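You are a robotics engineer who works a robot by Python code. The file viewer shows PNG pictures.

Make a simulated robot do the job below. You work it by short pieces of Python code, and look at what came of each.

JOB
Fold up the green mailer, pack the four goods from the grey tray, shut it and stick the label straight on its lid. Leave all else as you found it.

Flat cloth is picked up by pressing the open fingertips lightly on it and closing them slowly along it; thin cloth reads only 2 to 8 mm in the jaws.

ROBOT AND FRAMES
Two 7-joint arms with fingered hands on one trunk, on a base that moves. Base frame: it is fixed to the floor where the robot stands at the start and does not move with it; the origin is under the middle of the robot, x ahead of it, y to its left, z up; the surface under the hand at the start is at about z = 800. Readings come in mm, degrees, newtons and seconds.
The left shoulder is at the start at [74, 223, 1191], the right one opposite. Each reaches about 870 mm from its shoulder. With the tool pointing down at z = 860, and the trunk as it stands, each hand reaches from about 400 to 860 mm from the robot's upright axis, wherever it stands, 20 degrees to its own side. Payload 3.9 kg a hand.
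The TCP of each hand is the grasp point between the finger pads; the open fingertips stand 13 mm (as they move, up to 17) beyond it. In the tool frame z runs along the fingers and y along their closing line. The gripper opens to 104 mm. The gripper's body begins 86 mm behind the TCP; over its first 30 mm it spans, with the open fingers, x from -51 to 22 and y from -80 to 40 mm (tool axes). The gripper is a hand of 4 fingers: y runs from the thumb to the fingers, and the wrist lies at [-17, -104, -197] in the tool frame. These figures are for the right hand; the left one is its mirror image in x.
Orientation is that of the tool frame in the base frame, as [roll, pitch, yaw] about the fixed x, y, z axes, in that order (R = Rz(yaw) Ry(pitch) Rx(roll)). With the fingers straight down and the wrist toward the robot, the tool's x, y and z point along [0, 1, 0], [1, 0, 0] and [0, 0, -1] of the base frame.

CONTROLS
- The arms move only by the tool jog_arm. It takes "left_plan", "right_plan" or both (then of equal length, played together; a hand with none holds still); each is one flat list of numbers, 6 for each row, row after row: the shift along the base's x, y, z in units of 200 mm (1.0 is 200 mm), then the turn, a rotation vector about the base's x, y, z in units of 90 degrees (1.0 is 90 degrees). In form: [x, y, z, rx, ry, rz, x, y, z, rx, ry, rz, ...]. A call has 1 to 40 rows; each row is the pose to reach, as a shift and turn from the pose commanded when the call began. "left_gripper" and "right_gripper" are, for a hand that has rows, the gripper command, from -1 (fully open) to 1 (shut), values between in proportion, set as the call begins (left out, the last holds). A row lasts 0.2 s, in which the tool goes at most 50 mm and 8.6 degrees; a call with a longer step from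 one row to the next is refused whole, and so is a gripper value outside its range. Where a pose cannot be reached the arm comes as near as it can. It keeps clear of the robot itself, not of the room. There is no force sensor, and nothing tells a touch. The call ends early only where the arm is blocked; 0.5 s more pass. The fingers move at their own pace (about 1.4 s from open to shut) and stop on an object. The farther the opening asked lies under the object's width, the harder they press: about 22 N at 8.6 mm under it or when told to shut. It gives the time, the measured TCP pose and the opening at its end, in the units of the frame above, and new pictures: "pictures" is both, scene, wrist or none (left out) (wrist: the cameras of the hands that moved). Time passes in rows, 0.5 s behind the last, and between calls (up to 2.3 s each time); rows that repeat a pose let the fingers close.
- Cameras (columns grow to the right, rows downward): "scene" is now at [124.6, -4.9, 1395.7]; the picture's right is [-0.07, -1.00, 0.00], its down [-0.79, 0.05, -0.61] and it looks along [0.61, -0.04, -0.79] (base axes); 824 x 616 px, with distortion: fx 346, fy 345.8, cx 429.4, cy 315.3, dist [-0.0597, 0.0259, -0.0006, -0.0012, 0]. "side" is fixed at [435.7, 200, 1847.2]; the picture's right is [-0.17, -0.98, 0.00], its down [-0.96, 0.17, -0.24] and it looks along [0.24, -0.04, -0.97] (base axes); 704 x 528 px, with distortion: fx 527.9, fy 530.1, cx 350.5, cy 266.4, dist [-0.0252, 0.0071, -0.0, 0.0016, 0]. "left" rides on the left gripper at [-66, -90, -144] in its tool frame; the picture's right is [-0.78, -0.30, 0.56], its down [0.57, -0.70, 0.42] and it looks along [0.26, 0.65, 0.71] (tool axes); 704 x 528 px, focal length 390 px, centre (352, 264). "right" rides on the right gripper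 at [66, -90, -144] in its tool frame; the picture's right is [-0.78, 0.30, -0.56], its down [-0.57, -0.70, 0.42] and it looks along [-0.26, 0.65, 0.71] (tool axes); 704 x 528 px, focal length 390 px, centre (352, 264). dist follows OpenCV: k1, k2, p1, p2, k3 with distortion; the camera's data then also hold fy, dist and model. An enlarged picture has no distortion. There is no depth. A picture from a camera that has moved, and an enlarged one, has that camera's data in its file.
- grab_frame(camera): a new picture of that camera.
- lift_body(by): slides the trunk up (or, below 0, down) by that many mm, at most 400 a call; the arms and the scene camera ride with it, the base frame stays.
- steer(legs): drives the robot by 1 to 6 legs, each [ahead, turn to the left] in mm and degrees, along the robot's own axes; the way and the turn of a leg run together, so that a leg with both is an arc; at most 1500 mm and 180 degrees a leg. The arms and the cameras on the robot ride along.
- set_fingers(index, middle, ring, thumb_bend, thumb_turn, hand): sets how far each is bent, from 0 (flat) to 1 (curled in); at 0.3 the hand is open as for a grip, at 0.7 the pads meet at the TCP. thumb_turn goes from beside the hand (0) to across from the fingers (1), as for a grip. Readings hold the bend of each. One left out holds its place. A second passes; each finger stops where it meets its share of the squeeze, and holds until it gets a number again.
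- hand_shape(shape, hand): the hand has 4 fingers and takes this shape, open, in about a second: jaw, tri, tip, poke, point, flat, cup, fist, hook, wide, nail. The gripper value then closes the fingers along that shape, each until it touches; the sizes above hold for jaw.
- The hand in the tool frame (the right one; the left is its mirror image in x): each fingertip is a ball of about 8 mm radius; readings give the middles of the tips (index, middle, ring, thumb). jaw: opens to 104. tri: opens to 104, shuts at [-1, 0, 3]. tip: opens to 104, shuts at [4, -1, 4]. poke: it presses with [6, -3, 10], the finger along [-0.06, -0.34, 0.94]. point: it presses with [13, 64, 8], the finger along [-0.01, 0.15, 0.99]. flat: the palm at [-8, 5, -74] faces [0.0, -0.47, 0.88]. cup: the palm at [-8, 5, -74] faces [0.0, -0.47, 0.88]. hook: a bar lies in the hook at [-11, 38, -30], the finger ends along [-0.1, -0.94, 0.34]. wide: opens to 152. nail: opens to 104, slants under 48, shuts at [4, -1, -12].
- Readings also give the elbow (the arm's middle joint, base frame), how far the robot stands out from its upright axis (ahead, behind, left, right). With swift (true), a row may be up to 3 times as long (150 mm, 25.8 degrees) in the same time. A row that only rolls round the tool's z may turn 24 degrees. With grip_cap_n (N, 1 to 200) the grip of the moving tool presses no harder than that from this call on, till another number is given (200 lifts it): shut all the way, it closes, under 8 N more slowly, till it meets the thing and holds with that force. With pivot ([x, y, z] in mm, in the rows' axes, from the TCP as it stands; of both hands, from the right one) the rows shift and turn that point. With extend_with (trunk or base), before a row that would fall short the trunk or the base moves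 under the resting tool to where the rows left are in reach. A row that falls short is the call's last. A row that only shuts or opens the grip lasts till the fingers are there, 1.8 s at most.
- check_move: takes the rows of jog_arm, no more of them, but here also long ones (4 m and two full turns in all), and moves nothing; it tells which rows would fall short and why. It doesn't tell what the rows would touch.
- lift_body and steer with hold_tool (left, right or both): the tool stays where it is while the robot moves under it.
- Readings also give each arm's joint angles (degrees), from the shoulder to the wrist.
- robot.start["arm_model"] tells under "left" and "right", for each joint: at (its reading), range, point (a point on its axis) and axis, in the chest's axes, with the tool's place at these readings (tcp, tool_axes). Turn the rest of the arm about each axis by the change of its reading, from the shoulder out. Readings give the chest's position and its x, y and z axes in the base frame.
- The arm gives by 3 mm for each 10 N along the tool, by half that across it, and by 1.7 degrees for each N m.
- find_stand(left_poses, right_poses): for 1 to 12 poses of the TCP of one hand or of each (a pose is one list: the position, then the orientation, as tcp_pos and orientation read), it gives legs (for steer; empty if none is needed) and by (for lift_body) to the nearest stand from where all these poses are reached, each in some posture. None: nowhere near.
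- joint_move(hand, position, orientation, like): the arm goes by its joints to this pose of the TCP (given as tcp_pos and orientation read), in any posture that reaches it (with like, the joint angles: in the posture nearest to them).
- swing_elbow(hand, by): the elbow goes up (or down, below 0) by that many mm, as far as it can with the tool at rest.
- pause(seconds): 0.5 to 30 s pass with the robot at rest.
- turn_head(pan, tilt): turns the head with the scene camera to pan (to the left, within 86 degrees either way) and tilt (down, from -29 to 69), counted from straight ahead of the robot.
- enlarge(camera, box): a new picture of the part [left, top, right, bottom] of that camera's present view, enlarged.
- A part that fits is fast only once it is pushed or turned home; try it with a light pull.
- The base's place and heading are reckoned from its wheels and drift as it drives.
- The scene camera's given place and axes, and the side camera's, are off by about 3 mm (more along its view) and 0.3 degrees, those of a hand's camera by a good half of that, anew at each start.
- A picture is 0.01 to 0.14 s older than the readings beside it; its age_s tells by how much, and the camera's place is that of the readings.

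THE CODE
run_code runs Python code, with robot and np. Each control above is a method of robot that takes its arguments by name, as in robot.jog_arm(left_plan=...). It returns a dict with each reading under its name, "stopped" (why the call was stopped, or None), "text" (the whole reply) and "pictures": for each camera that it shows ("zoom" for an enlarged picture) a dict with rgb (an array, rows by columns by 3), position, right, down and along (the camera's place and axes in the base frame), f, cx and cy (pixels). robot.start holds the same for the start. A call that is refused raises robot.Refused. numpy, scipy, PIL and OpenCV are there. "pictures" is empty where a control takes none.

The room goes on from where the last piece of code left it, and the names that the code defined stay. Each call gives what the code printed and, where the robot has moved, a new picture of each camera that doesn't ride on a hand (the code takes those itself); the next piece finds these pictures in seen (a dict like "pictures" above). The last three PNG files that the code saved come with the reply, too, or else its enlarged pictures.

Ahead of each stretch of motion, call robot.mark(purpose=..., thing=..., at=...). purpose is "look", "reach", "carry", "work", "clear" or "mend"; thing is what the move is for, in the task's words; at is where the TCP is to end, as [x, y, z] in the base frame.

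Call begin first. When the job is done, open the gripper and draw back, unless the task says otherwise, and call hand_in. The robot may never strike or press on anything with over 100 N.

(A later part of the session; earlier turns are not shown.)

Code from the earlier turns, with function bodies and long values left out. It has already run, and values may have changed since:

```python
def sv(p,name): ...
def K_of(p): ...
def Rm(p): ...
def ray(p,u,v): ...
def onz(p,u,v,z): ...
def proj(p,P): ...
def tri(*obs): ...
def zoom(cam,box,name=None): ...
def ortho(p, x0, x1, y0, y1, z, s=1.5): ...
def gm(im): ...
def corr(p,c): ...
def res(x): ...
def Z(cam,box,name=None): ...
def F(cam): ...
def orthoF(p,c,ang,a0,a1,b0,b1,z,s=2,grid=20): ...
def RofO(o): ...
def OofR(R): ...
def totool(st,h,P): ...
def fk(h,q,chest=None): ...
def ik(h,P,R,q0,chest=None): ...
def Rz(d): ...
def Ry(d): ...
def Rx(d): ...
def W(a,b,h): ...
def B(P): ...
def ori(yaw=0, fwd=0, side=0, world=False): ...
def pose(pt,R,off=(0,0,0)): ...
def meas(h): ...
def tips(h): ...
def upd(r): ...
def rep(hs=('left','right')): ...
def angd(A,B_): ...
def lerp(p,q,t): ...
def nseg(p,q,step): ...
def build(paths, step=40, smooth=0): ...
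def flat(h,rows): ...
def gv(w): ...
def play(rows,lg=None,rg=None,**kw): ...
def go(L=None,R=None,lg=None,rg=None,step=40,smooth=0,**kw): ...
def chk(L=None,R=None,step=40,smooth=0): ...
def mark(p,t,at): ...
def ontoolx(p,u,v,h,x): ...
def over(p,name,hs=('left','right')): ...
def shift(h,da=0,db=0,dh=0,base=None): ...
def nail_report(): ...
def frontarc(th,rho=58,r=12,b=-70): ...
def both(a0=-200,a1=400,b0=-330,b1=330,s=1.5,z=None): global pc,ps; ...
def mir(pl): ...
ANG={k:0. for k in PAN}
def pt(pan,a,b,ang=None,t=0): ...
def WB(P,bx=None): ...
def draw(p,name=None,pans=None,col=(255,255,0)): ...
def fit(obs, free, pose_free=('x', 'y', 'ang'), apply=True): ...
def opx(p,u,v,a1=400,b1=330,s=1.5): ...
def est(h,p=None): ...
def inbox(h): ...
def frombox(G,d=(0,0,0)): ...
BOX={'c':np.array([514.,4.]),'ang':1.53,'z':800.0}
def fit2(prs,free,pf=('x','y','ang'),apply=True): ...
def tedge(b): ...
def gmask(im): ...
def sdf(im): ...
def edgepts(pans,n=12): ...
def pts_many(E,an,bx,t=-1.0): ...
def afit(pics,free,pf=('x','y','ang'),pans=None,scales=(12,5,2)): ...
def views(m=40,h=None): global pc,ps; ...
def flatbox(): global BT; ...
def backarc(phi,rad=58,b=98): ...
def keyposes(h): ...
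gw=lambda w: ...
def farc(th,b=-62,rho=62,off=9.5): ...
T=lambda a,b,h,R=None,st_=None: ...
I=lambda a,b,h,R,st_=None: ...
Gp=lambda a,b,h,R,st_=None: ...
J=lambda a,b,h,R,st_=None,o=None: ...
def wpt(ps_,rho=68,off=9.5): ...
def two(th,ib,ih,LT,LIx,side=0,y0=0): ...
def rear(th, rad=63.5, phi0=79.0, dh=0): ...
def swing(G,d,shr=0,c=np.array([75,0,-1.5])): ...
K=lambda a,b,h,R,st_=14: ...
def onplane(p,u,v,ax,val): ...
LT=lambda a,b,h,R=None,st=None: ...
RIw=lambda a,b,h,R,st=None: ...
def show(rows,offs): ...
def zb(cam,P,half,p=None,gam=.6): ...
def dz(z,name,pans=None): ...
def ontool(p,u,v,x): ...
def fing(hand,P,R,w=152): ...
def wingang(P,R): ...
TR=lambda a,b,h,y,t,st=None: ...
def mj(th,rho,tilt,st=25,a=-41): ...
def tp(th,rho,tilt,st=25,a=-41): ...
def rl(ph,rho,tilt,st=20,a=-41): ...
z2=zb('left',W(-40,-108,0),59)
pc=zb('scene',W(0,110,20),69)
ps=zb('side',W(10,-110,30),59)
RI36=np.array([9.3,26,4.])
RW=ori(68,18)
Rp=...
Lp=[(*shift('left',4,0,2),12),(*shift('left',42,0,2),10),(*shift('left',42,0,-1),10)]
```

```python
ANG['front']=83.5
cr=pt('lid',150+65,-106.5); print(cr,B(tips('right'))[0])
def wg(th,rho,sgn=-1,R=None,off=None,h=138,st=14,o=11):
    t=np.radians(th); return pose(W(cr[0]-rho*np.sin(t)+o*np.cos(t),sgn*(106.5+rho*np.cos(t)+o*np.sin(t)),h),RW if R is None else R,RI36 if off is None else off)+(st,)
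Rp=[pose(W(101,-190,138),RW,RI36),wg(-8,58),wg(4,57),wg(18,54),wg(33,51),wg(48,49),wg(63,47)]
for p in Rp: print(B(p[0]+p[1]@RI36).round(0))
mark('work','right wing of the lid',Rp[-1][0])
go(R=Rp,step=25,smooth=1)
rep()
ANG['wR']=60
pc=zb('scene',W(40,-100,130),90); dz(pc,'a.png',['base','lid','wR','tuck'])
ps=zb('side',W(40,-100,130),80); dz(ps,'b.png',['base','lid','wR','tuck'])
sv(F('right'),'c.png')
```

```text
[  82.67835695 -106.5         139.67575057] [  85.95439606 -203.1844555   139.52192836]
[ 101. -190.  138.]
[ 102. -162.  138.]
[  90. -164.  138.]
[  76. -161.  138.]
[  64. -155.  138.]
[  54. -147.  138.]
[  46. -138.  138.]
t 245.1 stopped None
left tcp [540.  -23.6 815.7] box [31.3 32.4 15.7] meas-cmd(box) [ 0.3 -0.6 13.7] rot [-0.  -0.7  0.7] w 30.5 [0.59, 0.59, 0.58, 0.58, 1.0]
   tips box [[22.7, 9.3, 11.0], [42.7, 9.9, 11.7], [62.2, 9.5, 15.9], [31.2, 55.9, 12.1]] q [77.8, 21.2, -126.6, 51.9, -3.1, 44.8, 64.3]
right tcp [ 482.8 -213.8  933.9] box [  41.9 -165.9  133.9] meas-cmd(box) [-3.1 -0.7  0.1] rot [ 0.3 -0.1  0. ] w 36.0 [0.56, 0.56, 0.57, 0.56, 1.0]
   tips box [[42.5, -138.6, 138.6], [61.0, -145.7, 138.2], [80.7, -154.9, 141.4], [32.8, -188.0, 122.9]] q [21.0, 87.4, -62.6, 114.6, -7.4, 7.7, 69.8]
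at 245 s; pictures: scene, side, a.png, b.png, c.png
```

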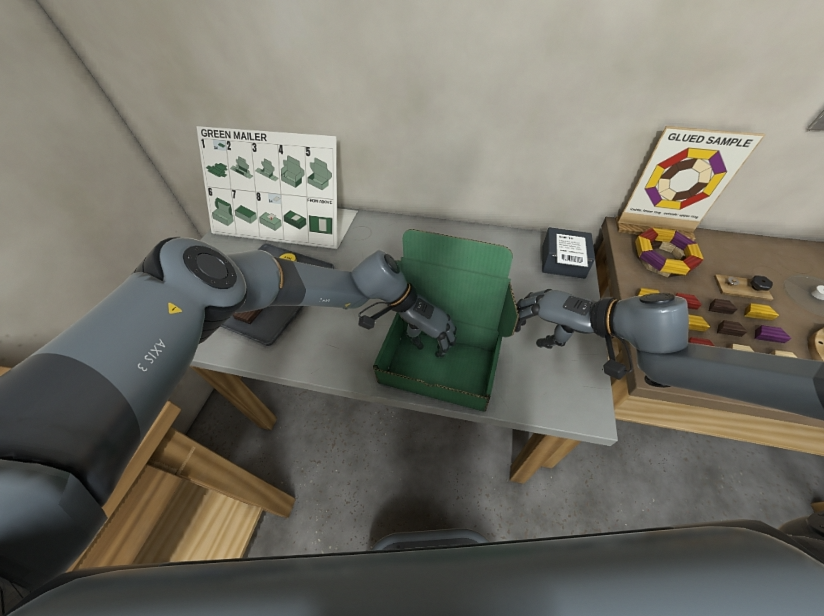

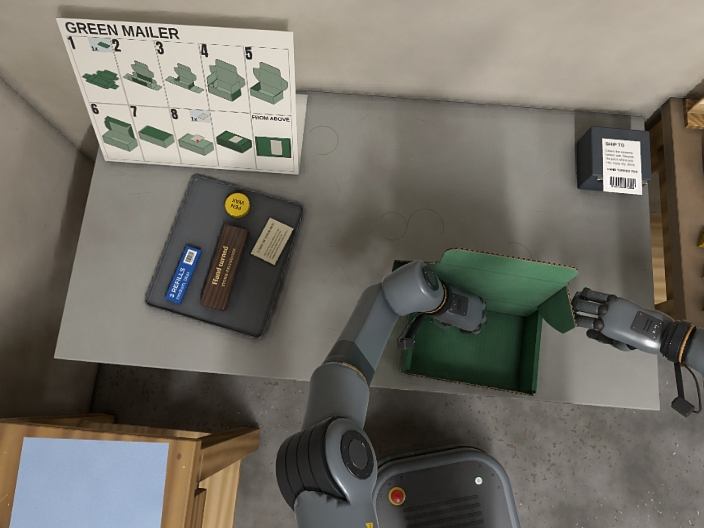

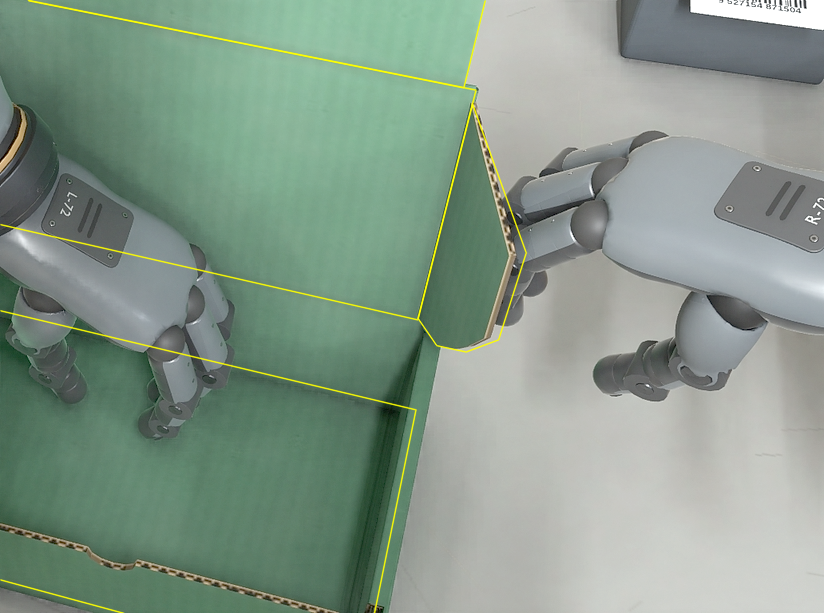

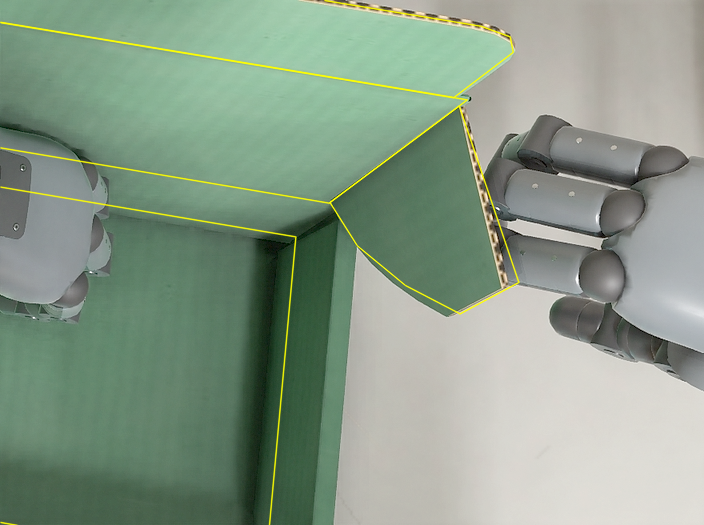

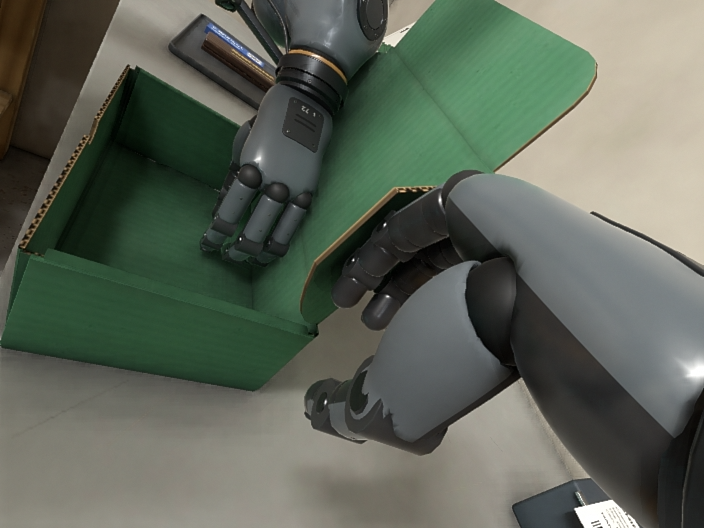

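```python
Rp=[wg(76,46,st=16),wg(89,45,st=16),wg(101,44,st=16)]
Rq=[wg(80,47,st=25),wg(60,50,st=25),wg(42,56,st=25),pose(W(48,-172,138),RW,RI36)]
mark('work','right wing of the lid',Rp[-1][0])
go(R=Rp)
rep(); ps=zb('side',W(40,-100,130),80); ANG['wR']=103; dz(ps,'b.png',['base','lid','wR','tuck'])
mark('clear','right wing of the lid',Rq[-1][0])
go(R=Rq,step=25,smooth=1)
ANG['wR']=50
pc=zb('scene',W(40,-100,130),90); dz(pc,'a.png',['base','lid','wR','tuck'])
ps=zb('side',W(40,-100,130),80); dz(ps,'c.png',['base','lid','wR','tuck'])
```

```text
t 246.1 stopped None
left tcp [539.4 -23.9 815.7] box [30.8 31.9 15.7] meas-cmd(box) [-0.2 -1.1 13.7] rot [-0.3 -0.6  0.6] w 30.8 [0.59, 0.59, 0.59, 0.58, 1.0]
   tips box [[21.5, 9.9, 11.7], [42.3, 9.4, 11.8], [61.9, 9.5, 16.3], [31.2, 55.2, 13.2]] q [77.7, 21.1, -126.6, 51.5, -3.0, 45.3, 64.2]
right tcp [ 485.2 -187.2  933.5] box [  35.1 -140.1  133.5] meas-cmd(box) [-1.4 -3.6 -0.3] rot [ 0.3 -0.4 -0.1] w 35.4 [0.57, 0.57, 0.57, 0.57, 1.0]
   tips box [[36.1, -113.5, 137.7], [54.6, -121.3, 137.4], [73.9, -129.2, 141.2], [26.0, -162.1, 122.4]] q [26.1, 84.7, -67.4, 116.1, -8.6, 3.0, 71.5]
at 248 s; pictures: scene, side, b.png, a.png, c.png
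```

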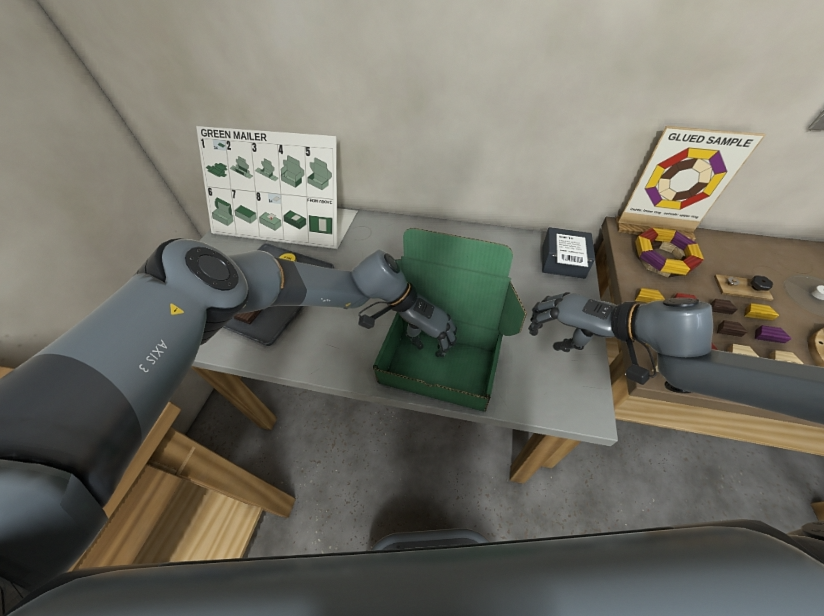

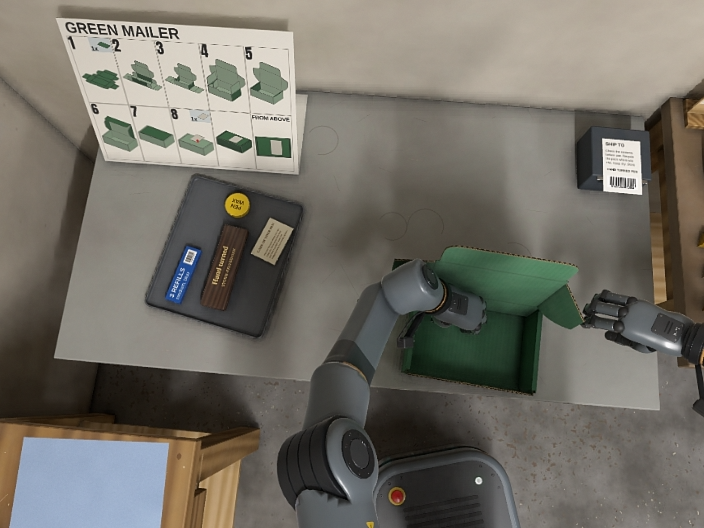

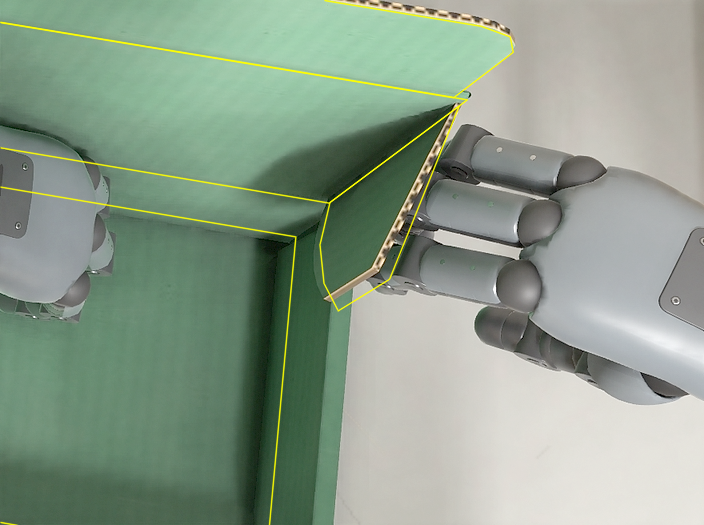

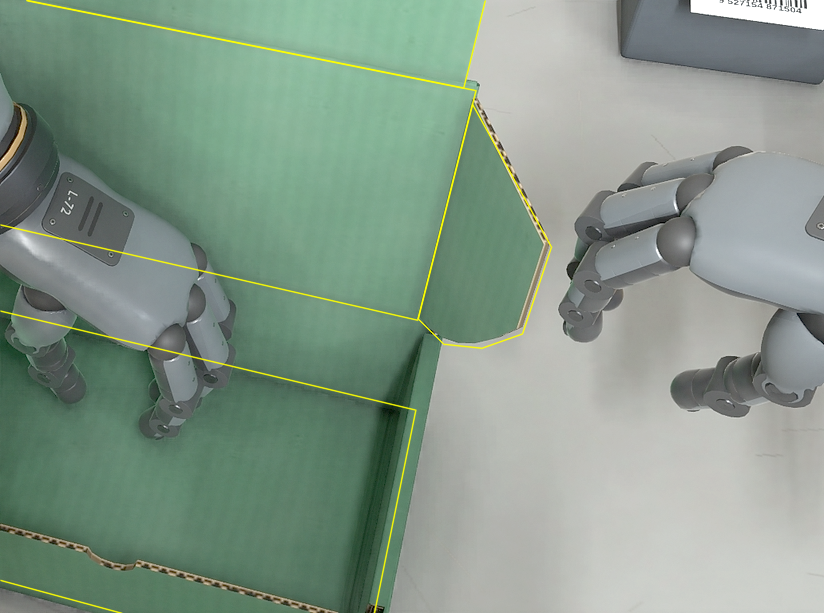

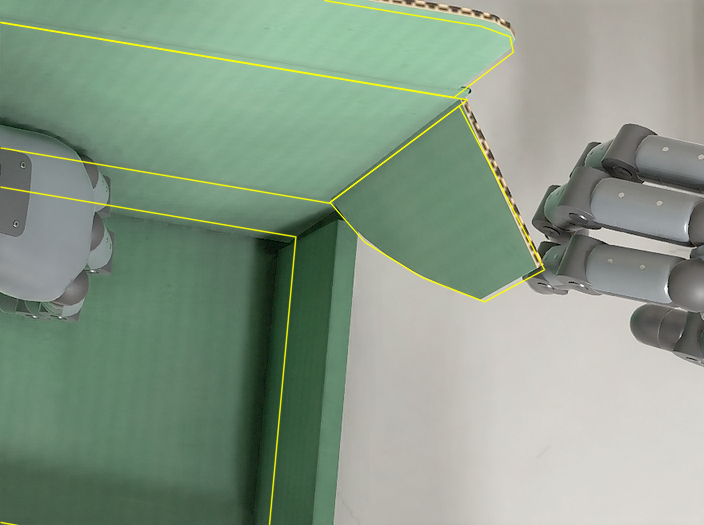

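```python
ANG['wR']=50
Lp=[TR(27,34,25,-90,0,25),TR(18,38,62,-90,0),TR(8,52,98,-90,0),TR(0,100,104,-90,0),TR(-3,133,102,-90,0),TR(-3,134.5,96,-90,0,10),TR(-3,134.5,96,-90,0),TR(-3,134.5,96,-90,0)]
Rp=[TR(10,-200,132,67,16),TR(-28,-180,127,64,10),TR(-36,-140,120,62,4),TR(-32,-85,112,60,0),TR(-22,-44,98,60,0),TR(-20,-38,50,60,0),TR(-20,-38,20,60,0,30),TR(-20,-38,3,60,0,9)]
chk(L=Lp,R=Rp,step=45)
mark('reach','left inner wall of the green mailer',Lp[-1][0])
go(L=Lp,R=Rp,step=45,smooth=1)
rep()
z0=zb('right',W(0,110,0),100); dz(z0,'a.png')
z=zb('left',W(5,112,76),80); dz(z,'b.png',['oL','sL','iL'])
views(80); draw(pc,'c.png')
```

```text
11 rows: every row is in reach
left fingertips at the last pose, as now bent (base frame): [[526.0, 68.0, 893.0], [545.0, 61.0, 893.0], [563.0, 54.0, 897.0], [549.0, 108.0, 894.0]]
right fingertips at the last pose, as now bent (base frame): [[481.0, -49.0, 799.0], [495.0, -64.0, 799.0], [508.0, -80.0, 803.0], [447.0, -90.0, 800.0]]
t 251.5 stopped None
left tcp [543.1  85.9 896.5] box [ -2.9 136.5  96.5] meas-cmd(box) [0.1 2.  0.5] rot [-0.3 -0.1  0.4] w 32.3 [0.59, 0.59, 0.59, 0.57, 1.0]
   tips box [[-11.6, 112.7, 92.6], [8.5, 114.0, 92.6], [27.3, 113.2, 96.9], [-2.4, 159.8, 93.9]] q [85.9, 43.1, -126.0, 70.5, -8.9, 48.8, 62.7]
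right tcp [470.2 -70.6 815.5] box [-18.5 -35.4  15.5] meas-cmd(box) [ 1.5  2.6 12.5] rot [-0.2  0.2  0.4] w 36.9 [0.59, 0.58, 0.57, 0.55, 1.0]
   tips box [[-15.4, -12.0, 11.7], [3.0, -20.1, 12.0], [22.0, -29.1, 14.9], [-30.8, -61.4, 12.6]] q [39.7, 55.0, -85.0, 109.5, 15.2, -35.3, 55.4]
at 252 s; pictures: scene, side, a.png, b.png, c.png
```

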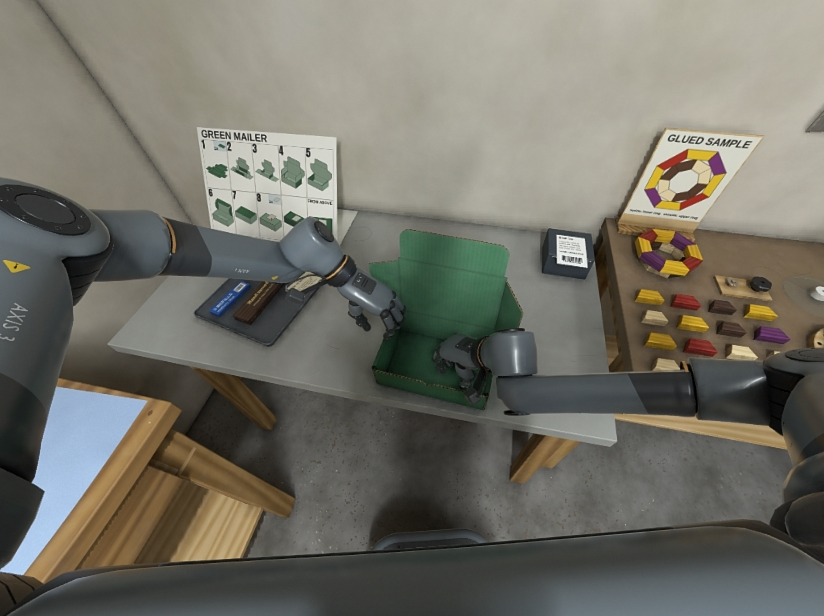

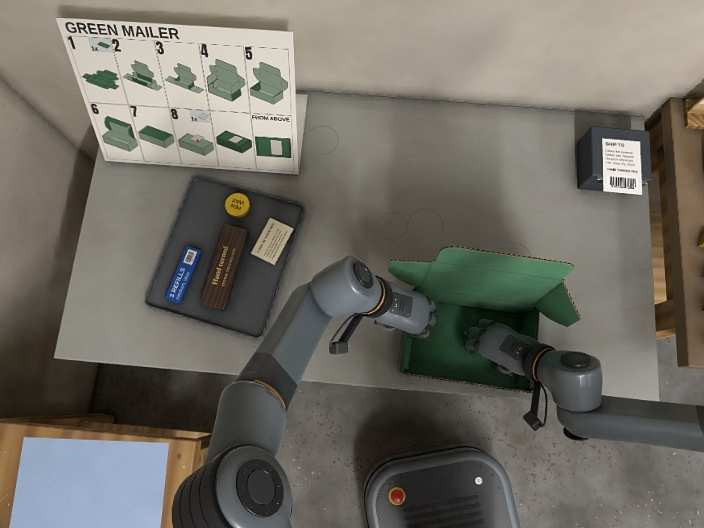

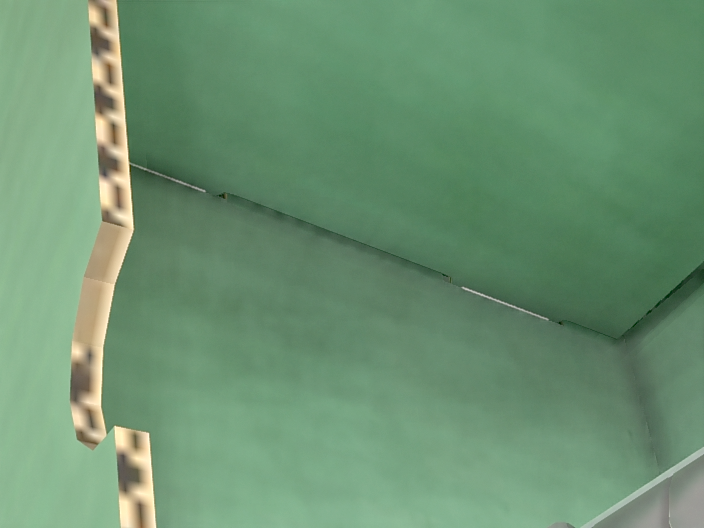

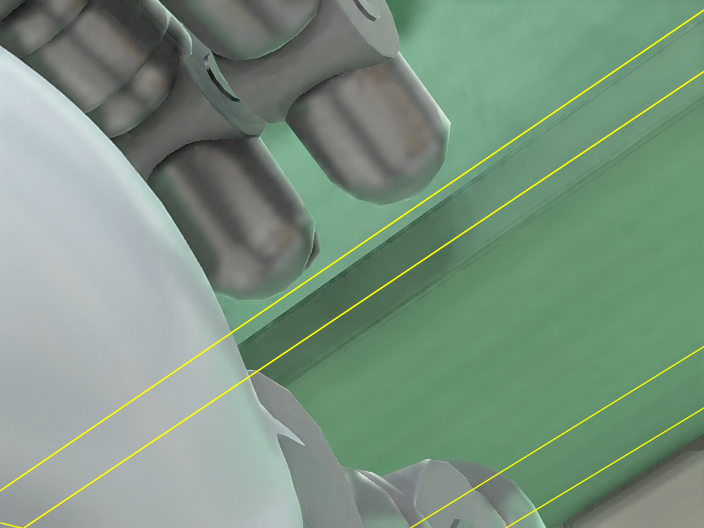

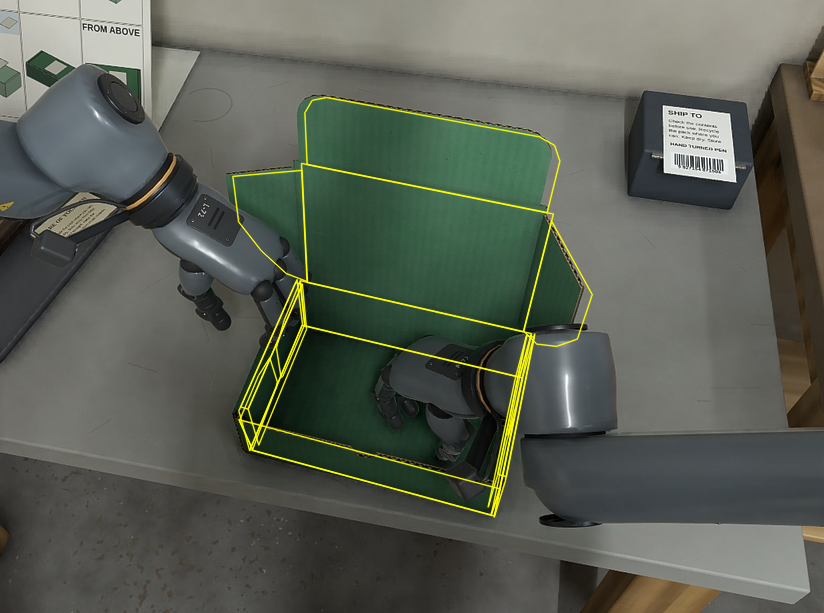

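```python
afit([ps,pc],['lid','wR'],pans=['back','lid','tuck','wL','wR','front'])
print(B(tips('left')).round(1))
z=zb('left',W(5,112,76),80); dz(z,'b.png',['oL','sL','iL'])
mark('work','left inner wall of the green mailer',shift('left',0,0,-19)[0])
go(L=[(*shift('left',0,0.5,-8),8),(*shift('left',0,1,-20),4)])
rep()
z1=zb('right',W(0,110,0),100); dz(z1,'a.png')
z=zb('left',W(5,112,76),80); dz(z,'c.png',['oL','sL','iL'])
```

```text
afit [506.  -40.7] {'ang': -18.4, 'z': 800.0, 'pitch': 0.0, 'roll': 0.0} {'lid': -3.3, 'wR': 55.0} inliers 0.87
[[-14.2 108.3  92.6]
 [  6.  109.   92.6]
 [ 24.7 107.8  96.9]
 [ -3.9 155.1  93.9]]
t 253.2 stopped None
left tcp [542.2  82.9 887.9] box [ -4.8 128.7  87.9] meas-cmd(box) [ 0.2 -2.1 11.9] rot [-1.1 -0.5  0.5] w 32.0 [0.59, 0.63, 0.59, 0.57, 1.0]
   tips box [[-14.0, 105.1, 84.1], [6.3, 108.3, 86.9], [24.9, 104.8, 88.9], [-3.8, 151.9, 85.0]] q [83.9, 42.2, -125.2, 68.8, -8.3, 48.7, 61.2]
right tcp [469.1 -71.3 815.5] box [-25.3 -40.7  15.5] meas-cmd(box) [ 0.8  1.5 12.5] rot [-0.  -0.3  0.4] w 37.3 [0.58, 0.57, 0.57, 0.54, 1.0]
   tips box [[-20.9, -15.3, 12.5], [-3.3, -24.2, 12.6], [15.3, -35.4, 15.2], [-37.6, -65.0, 13.4]] q [39.5, 54.9, -84.9, 109.3, 14.8, -35.0, 55.4]
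at 253 s; pictures: scene, side, b.png, a.png, c.png
```

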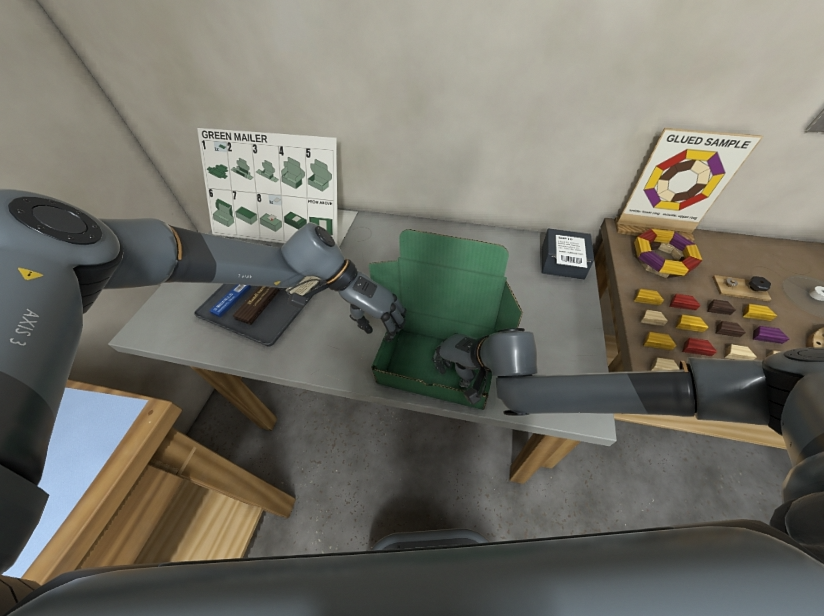

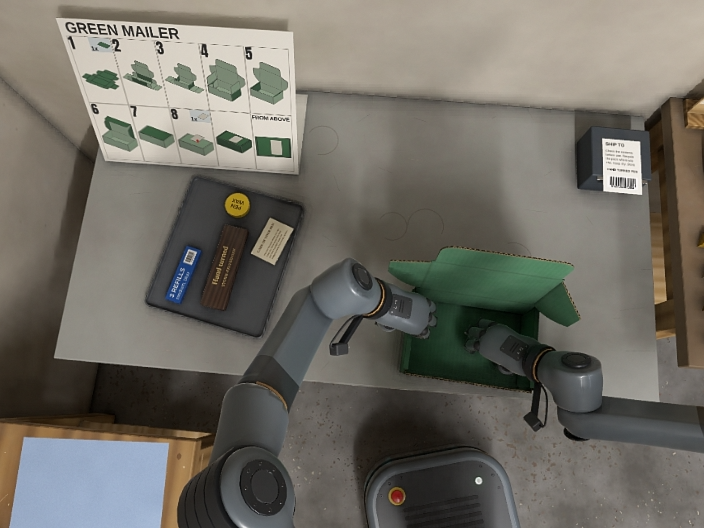

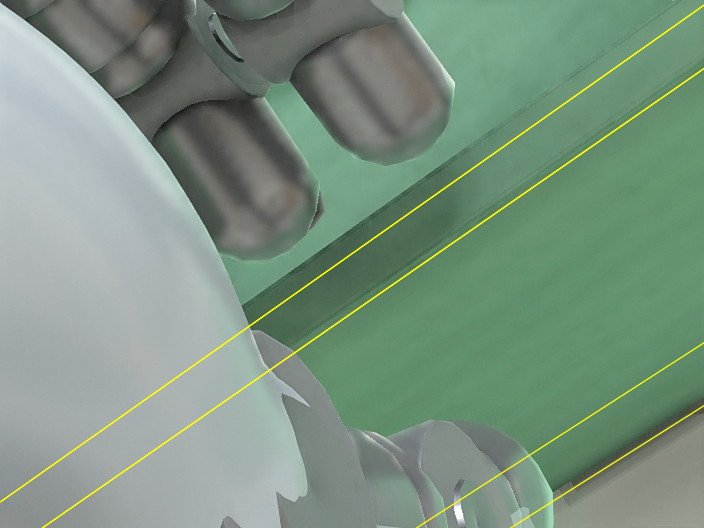

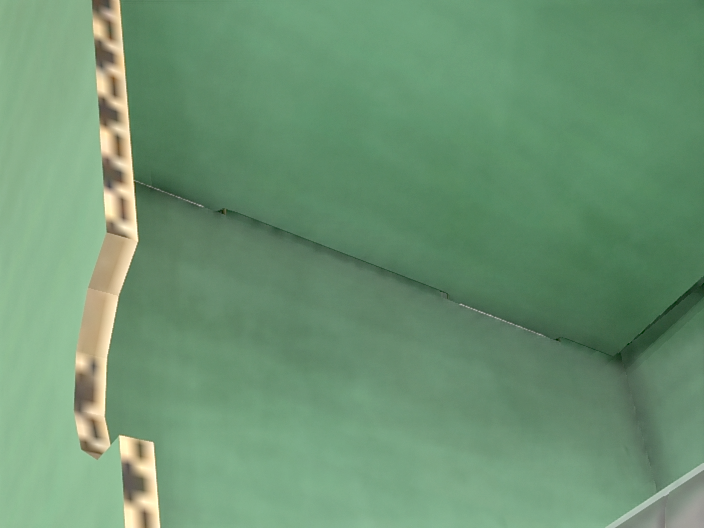

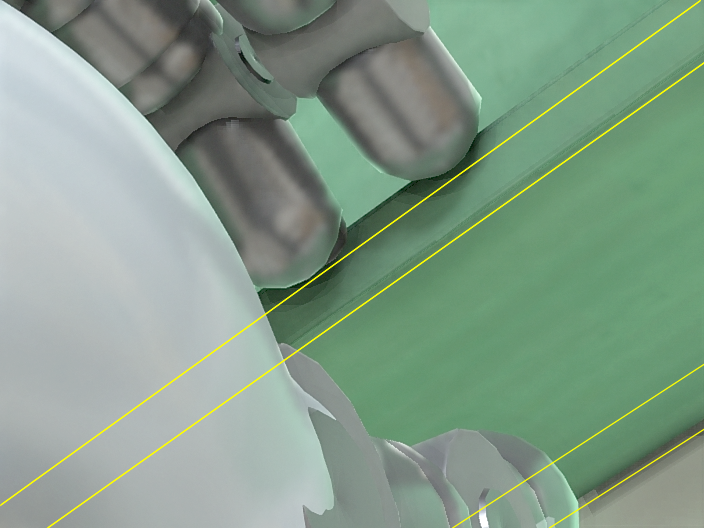

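```python
go(L=[(*shift('left',0,1.5,-4),2.2)])
rep(('left',))
z1=zb('right',W(0,110,0),100); dz(z1,'a.png')
z=zb('left',W(5,112,76),80); dz(z,'c.png',['oL','sL','iL'])
```

```text
t 254.1 stopped None
left tcp [542.9  85.9 887.7] box [ -5.1 131.8  87.7] meas-cmd(box) [-0.  -0.6 15.7] rot [-1.5 -0.6  0.5] w 31.4 [0.59, 0.61, 0.59, 0.57, 1.0]
   tips box [[-14.2, 108.1, 84.0], [5.6, 110.5, 86.0], [24.6, 107.8, 89.0], [-4.1, 155.0, 84.7]] q [83.6, 42.4, -124.9, 68.6, -8.1, 48.9, 60.8]
at 254 s; pictures: scene, side, a.png, c.png
```

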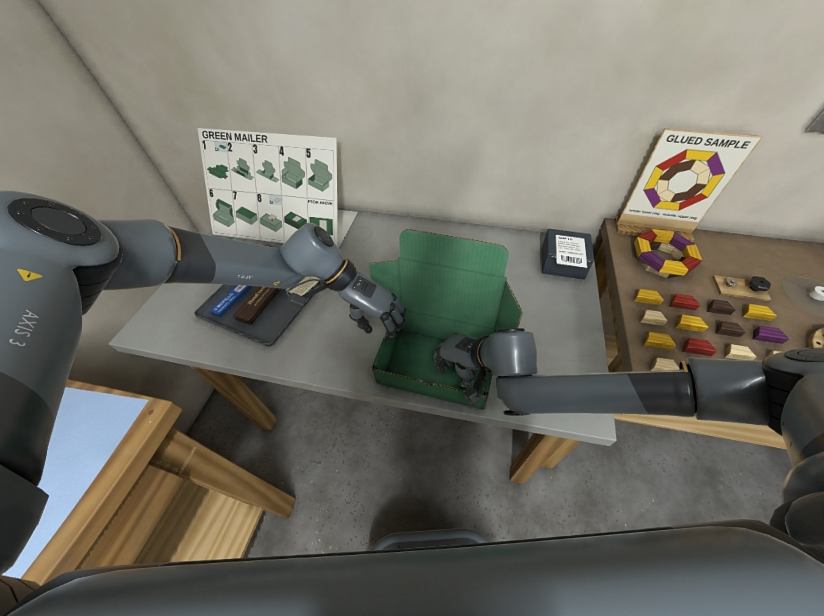

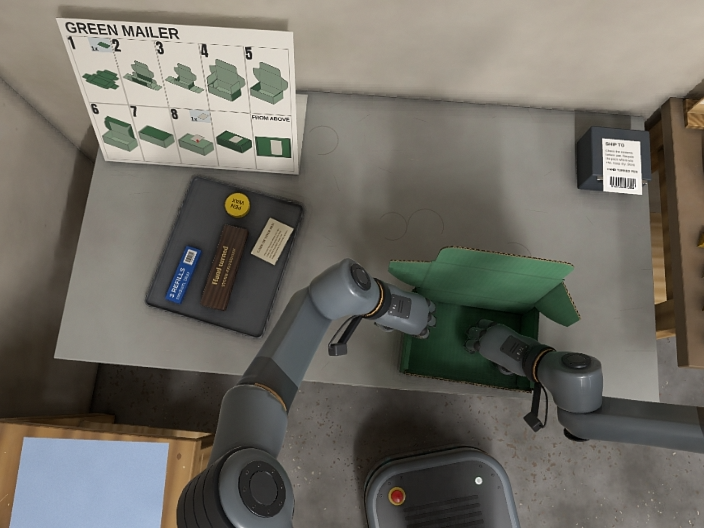

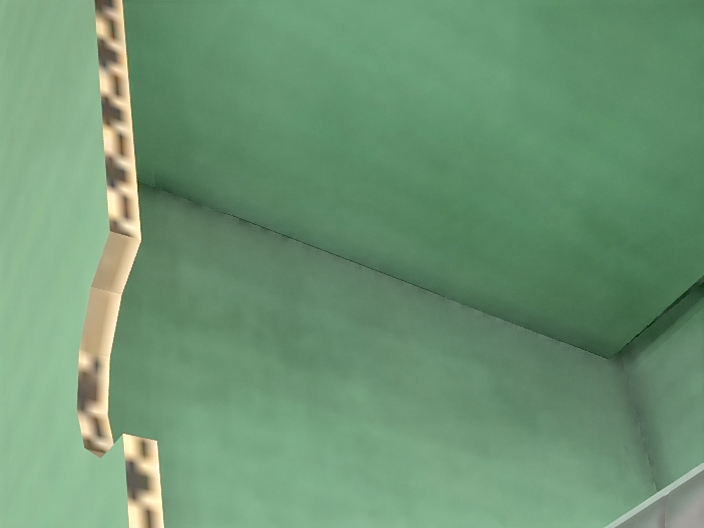

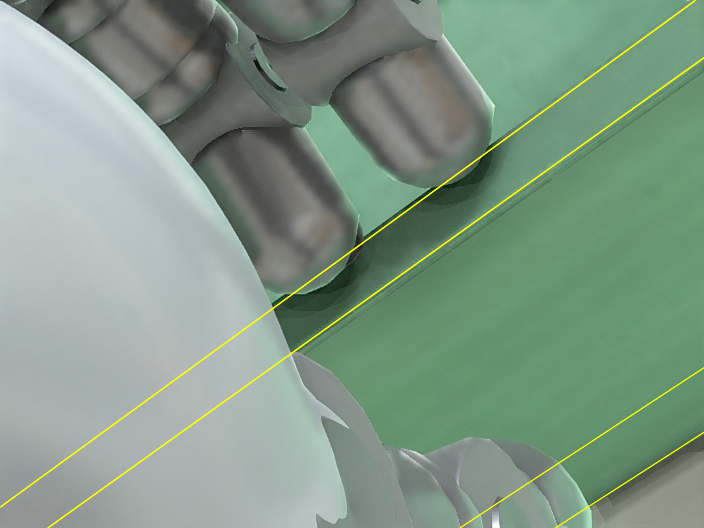

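```python
LI31=np.array([-9,23.5,4.]); LW=ori(-68,18)
cr=pt('lid',150+65,106.5); print(cr)
wl=lambda th,rho,st=14: wg(th,rho,1,LW,LI31,st=st)
Lp=[TR(-5,133,95,-90,0,14),TR(0,165,114,-86,4),TR(15,205,124,-80,9),pose(W(52,203,135),ori(-74,14),LI31),pose(W(85,201,138),LW,LI31),pose(W(101,189,138),LW,LI31),wl(-9,58)]
chk(L=Lp)
mark('reach','left wing of the lid',Lp[-1][0])
go(L=Lp,step=45,smooth=1)
rep()
z1=zb('right',W(0,110,0),100); dz(z1,'a.png')
pc=zb('scene',W(60,130,130),90); dz(pc,'b.png',['base','lid','wL','tuck'])
ps=zb('side',W(60,130,130),80); dz(ps,'c.png',['base','lid','wL','tuck'])
```

```text
[ 81.21093887 106.5        139.80346982]
11 rows: every row is in reach
left fingertips at the last pose, as now bent (base frame): [[653.0, 83.0, 939.0], [672.0, 87.0, 939.0], [692.0, 87.0, 942.0], [658.0, 129.0, 925.0]]
t 257.3 stopped None
left tcp [659.7 107.6 936.4] box [ 98.9 189.3 136.4] meas-cmd(box) [-1.8  2.   1.9] rot [-0.1 -0.   0.6] w 32.6 [0.59, 0.58, 0.59, 0.57, 1.0]
   tips box [[99.8, 163.9, 140.0], [118.7, 171.4, 139.8], [135.1, 180.3, 143.9], [91.2, 209.2, 126.8]] q [74.9, 38.2, -117.8, 43.1, 12.6, 60.1, 63.4]
right tcp [469.5 -71.  815.4] box [-25.1 -40.3  15.4] meas-cmd(box) [ 1.   1.9 12.4] rot [-0.2 -0.1  0.2] w 36.8 [0.59, 0.58, 0.57, 0.55, 1.0]
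   tips box [[-21.5, -15.6, 13.0], [-3.8, -25.2, 12.6], [15.6, -35.1, 15.0], [-37.4, -64.5, 13.5]] q [41.1, 55.8, -86.2, 110.3, 14.9, -35.0, 56.8]
at 257 s; pictures: scene, side, a.png, b.png, c.png
```

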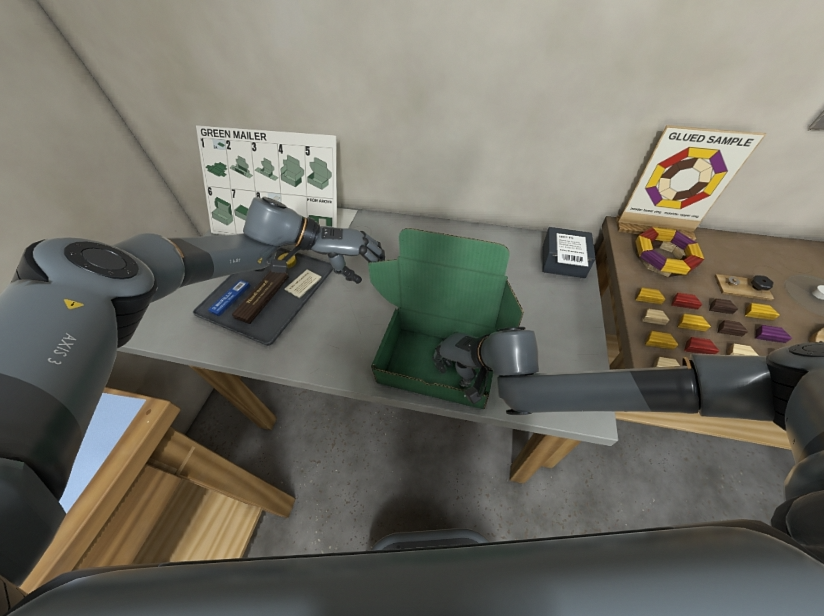

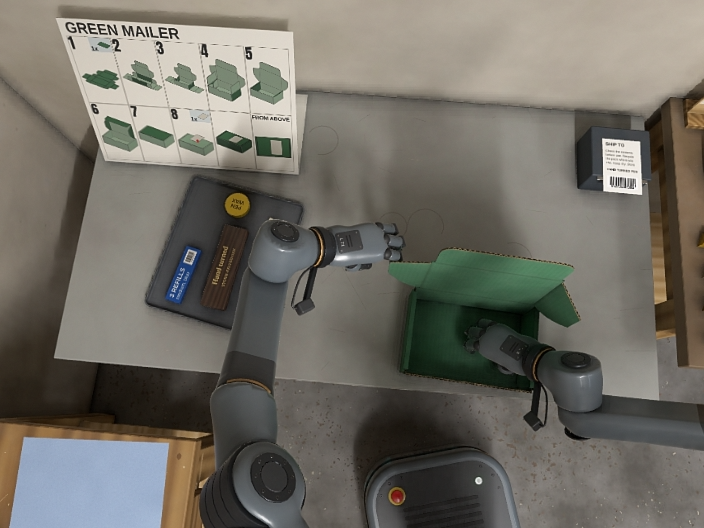

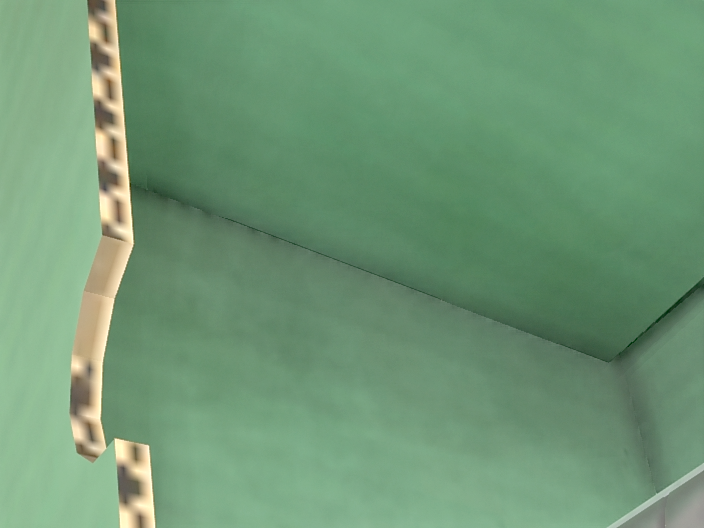

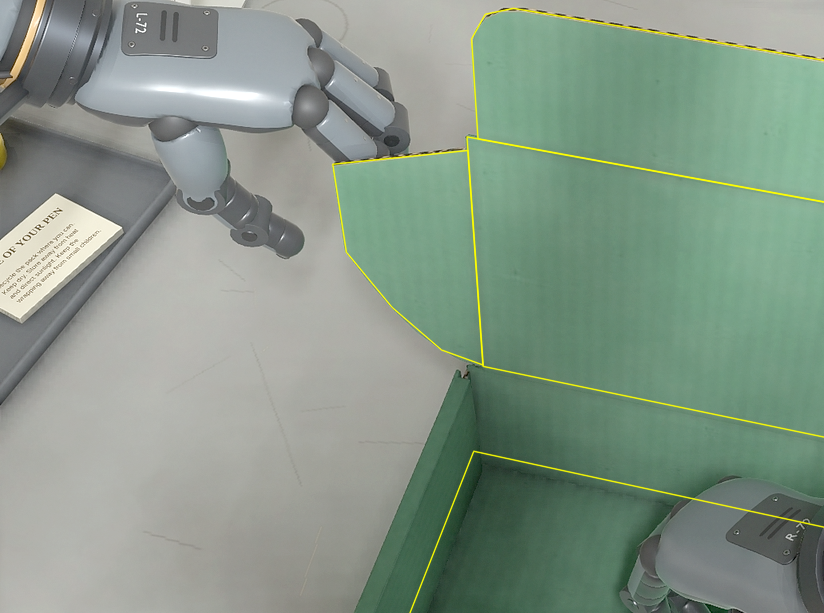

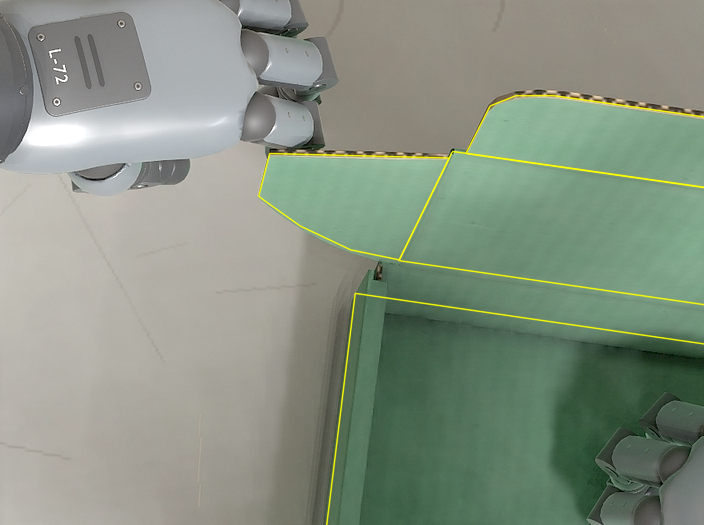

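```python
Lp=[wl(4,57),wl(18,54),wl(33,50),wl(48,47),wl(63,45)]
mark('work','left wing of the lid',Lp[-1][0])
go(L=Lp,step=25,smooth=1)
rep()
ANG['wL']=60
pc=zb('scene',W(40,100,130),90); dz(pc,'a.png',['base','lid','wL','tuck'])
ps=zb('side',W(40,100,130),80); dz(ps,'b.png',['base','lid','wL','tuck'])
sv(F('left'),'c.png')
```

```text
t 258.8 stopped None
left tcp [600.6 103.2 936.9] box [ 44.2 166.4 136.9] meas-cmd(box) [-1.4  4.5  2.4] rot [-0.2 -0.   0.8] w 30.2 [0.6, 0.58, 0.59, 0.57, 1.0]
   tips box [[44.3, 143.6, 140.3], [64.1, 148.6, 140.3], [80.5, 157.6, 144.4], [36.5, 186.3, 127.2]] q [76.4, 52.4, -114.2, 70.0, 7.3, 46.4, 61.4]
right tcp [470.4 -69.7 815.5] box [-24.6 -38.8  15.5] meas-cmd(box) [ 1.5  3.4 12.5] rot [-0.2  0.2  0.4] w 37.4 [0.59, 0.57, 0.57, 0.55, 1.0]
   tips box [[-21.4, -15.1, 12.5], [-2.2, -23.0, 12.0], [16.0, -33.4, 14.9], [-38.0, -64.0, 11.8]] q [41.3, 55.7, -86.4, 110.3, 15.3, -35.2, 56.6]
at 259 s; pictures: scene, side, a.png, b.png, c.png
```

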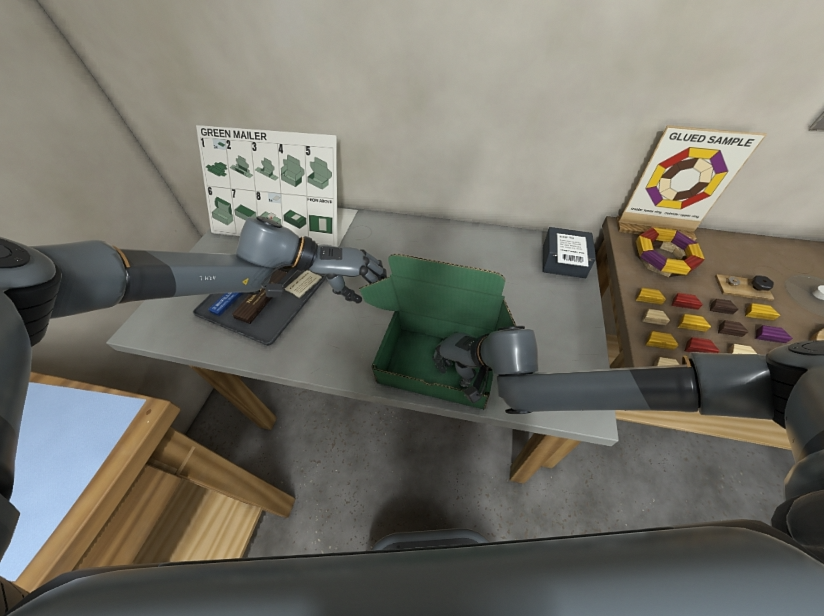

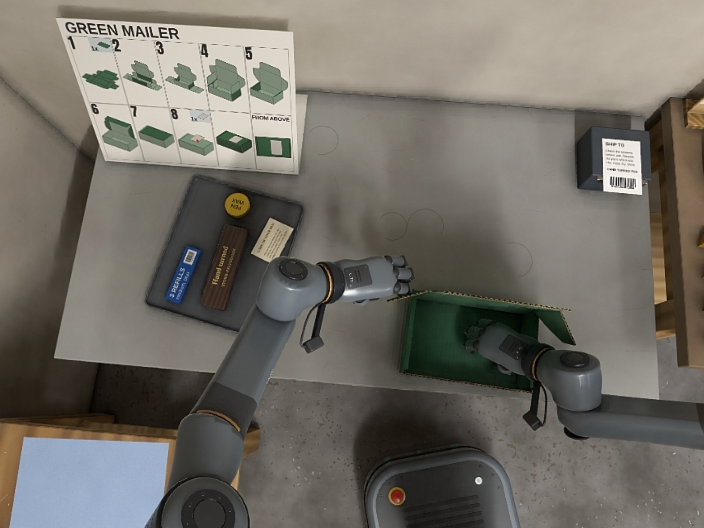

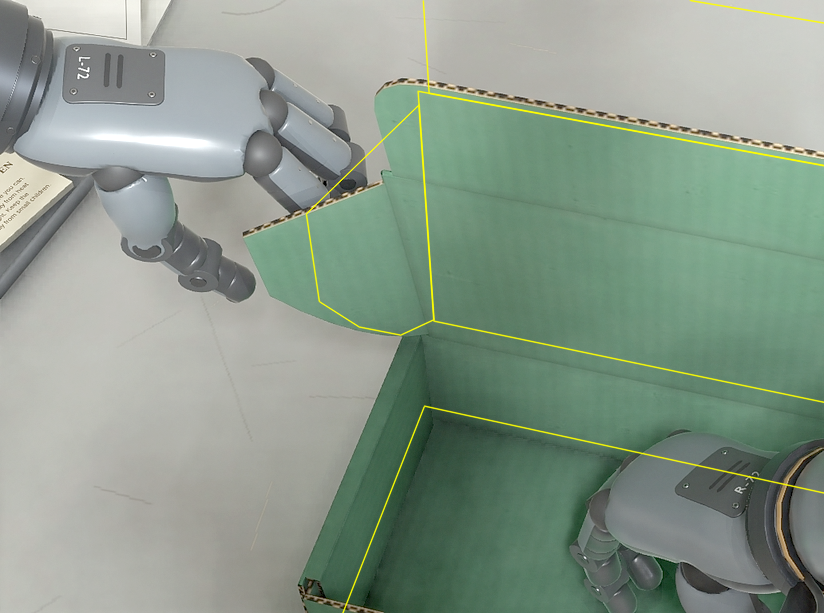

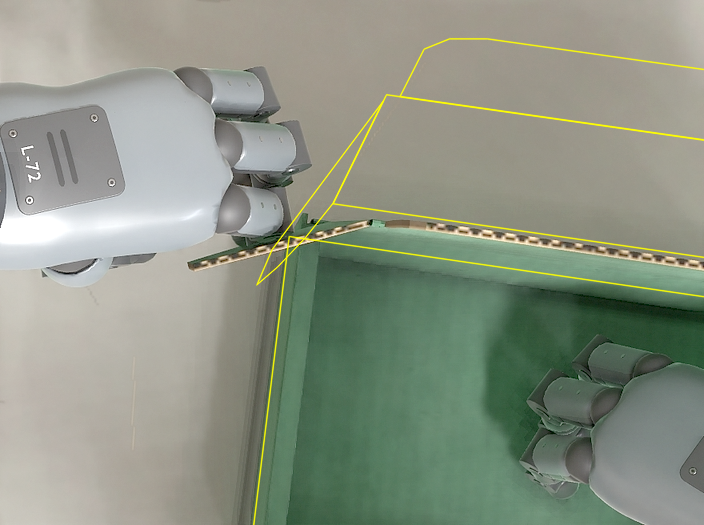

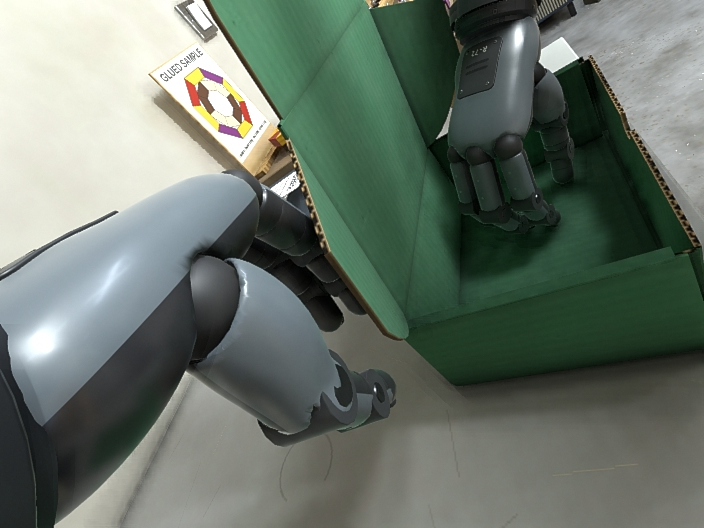

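```python
pl=F('left'); pr=F('right')
views(90)
ANG.update(wL=22,lid=12,back=86,front=84)
BOX['c']=W(-5,0,0)[:2]
dz({**ps,'g':np.clip((ps['rgb']/255.)**.6*255*1.15,0,255).astype(np.uint8)},'a.png',['base','front','back','lid','wL','wR','tuck','oL','oR'])
dz({**pc,'g':np.clip((pc['rgb']/255.)**.6*255*1.15,0,255).astype(np.uint8)},'b.png',['base','front','back','lid','wL','wR','tuck','oL','oR'])
draw(pl,'c.png',['base','front','back','lid','wL','wR','tuck','oL'])
```

```text
at 259 s; pictures: a.png, b.png, c.png
```

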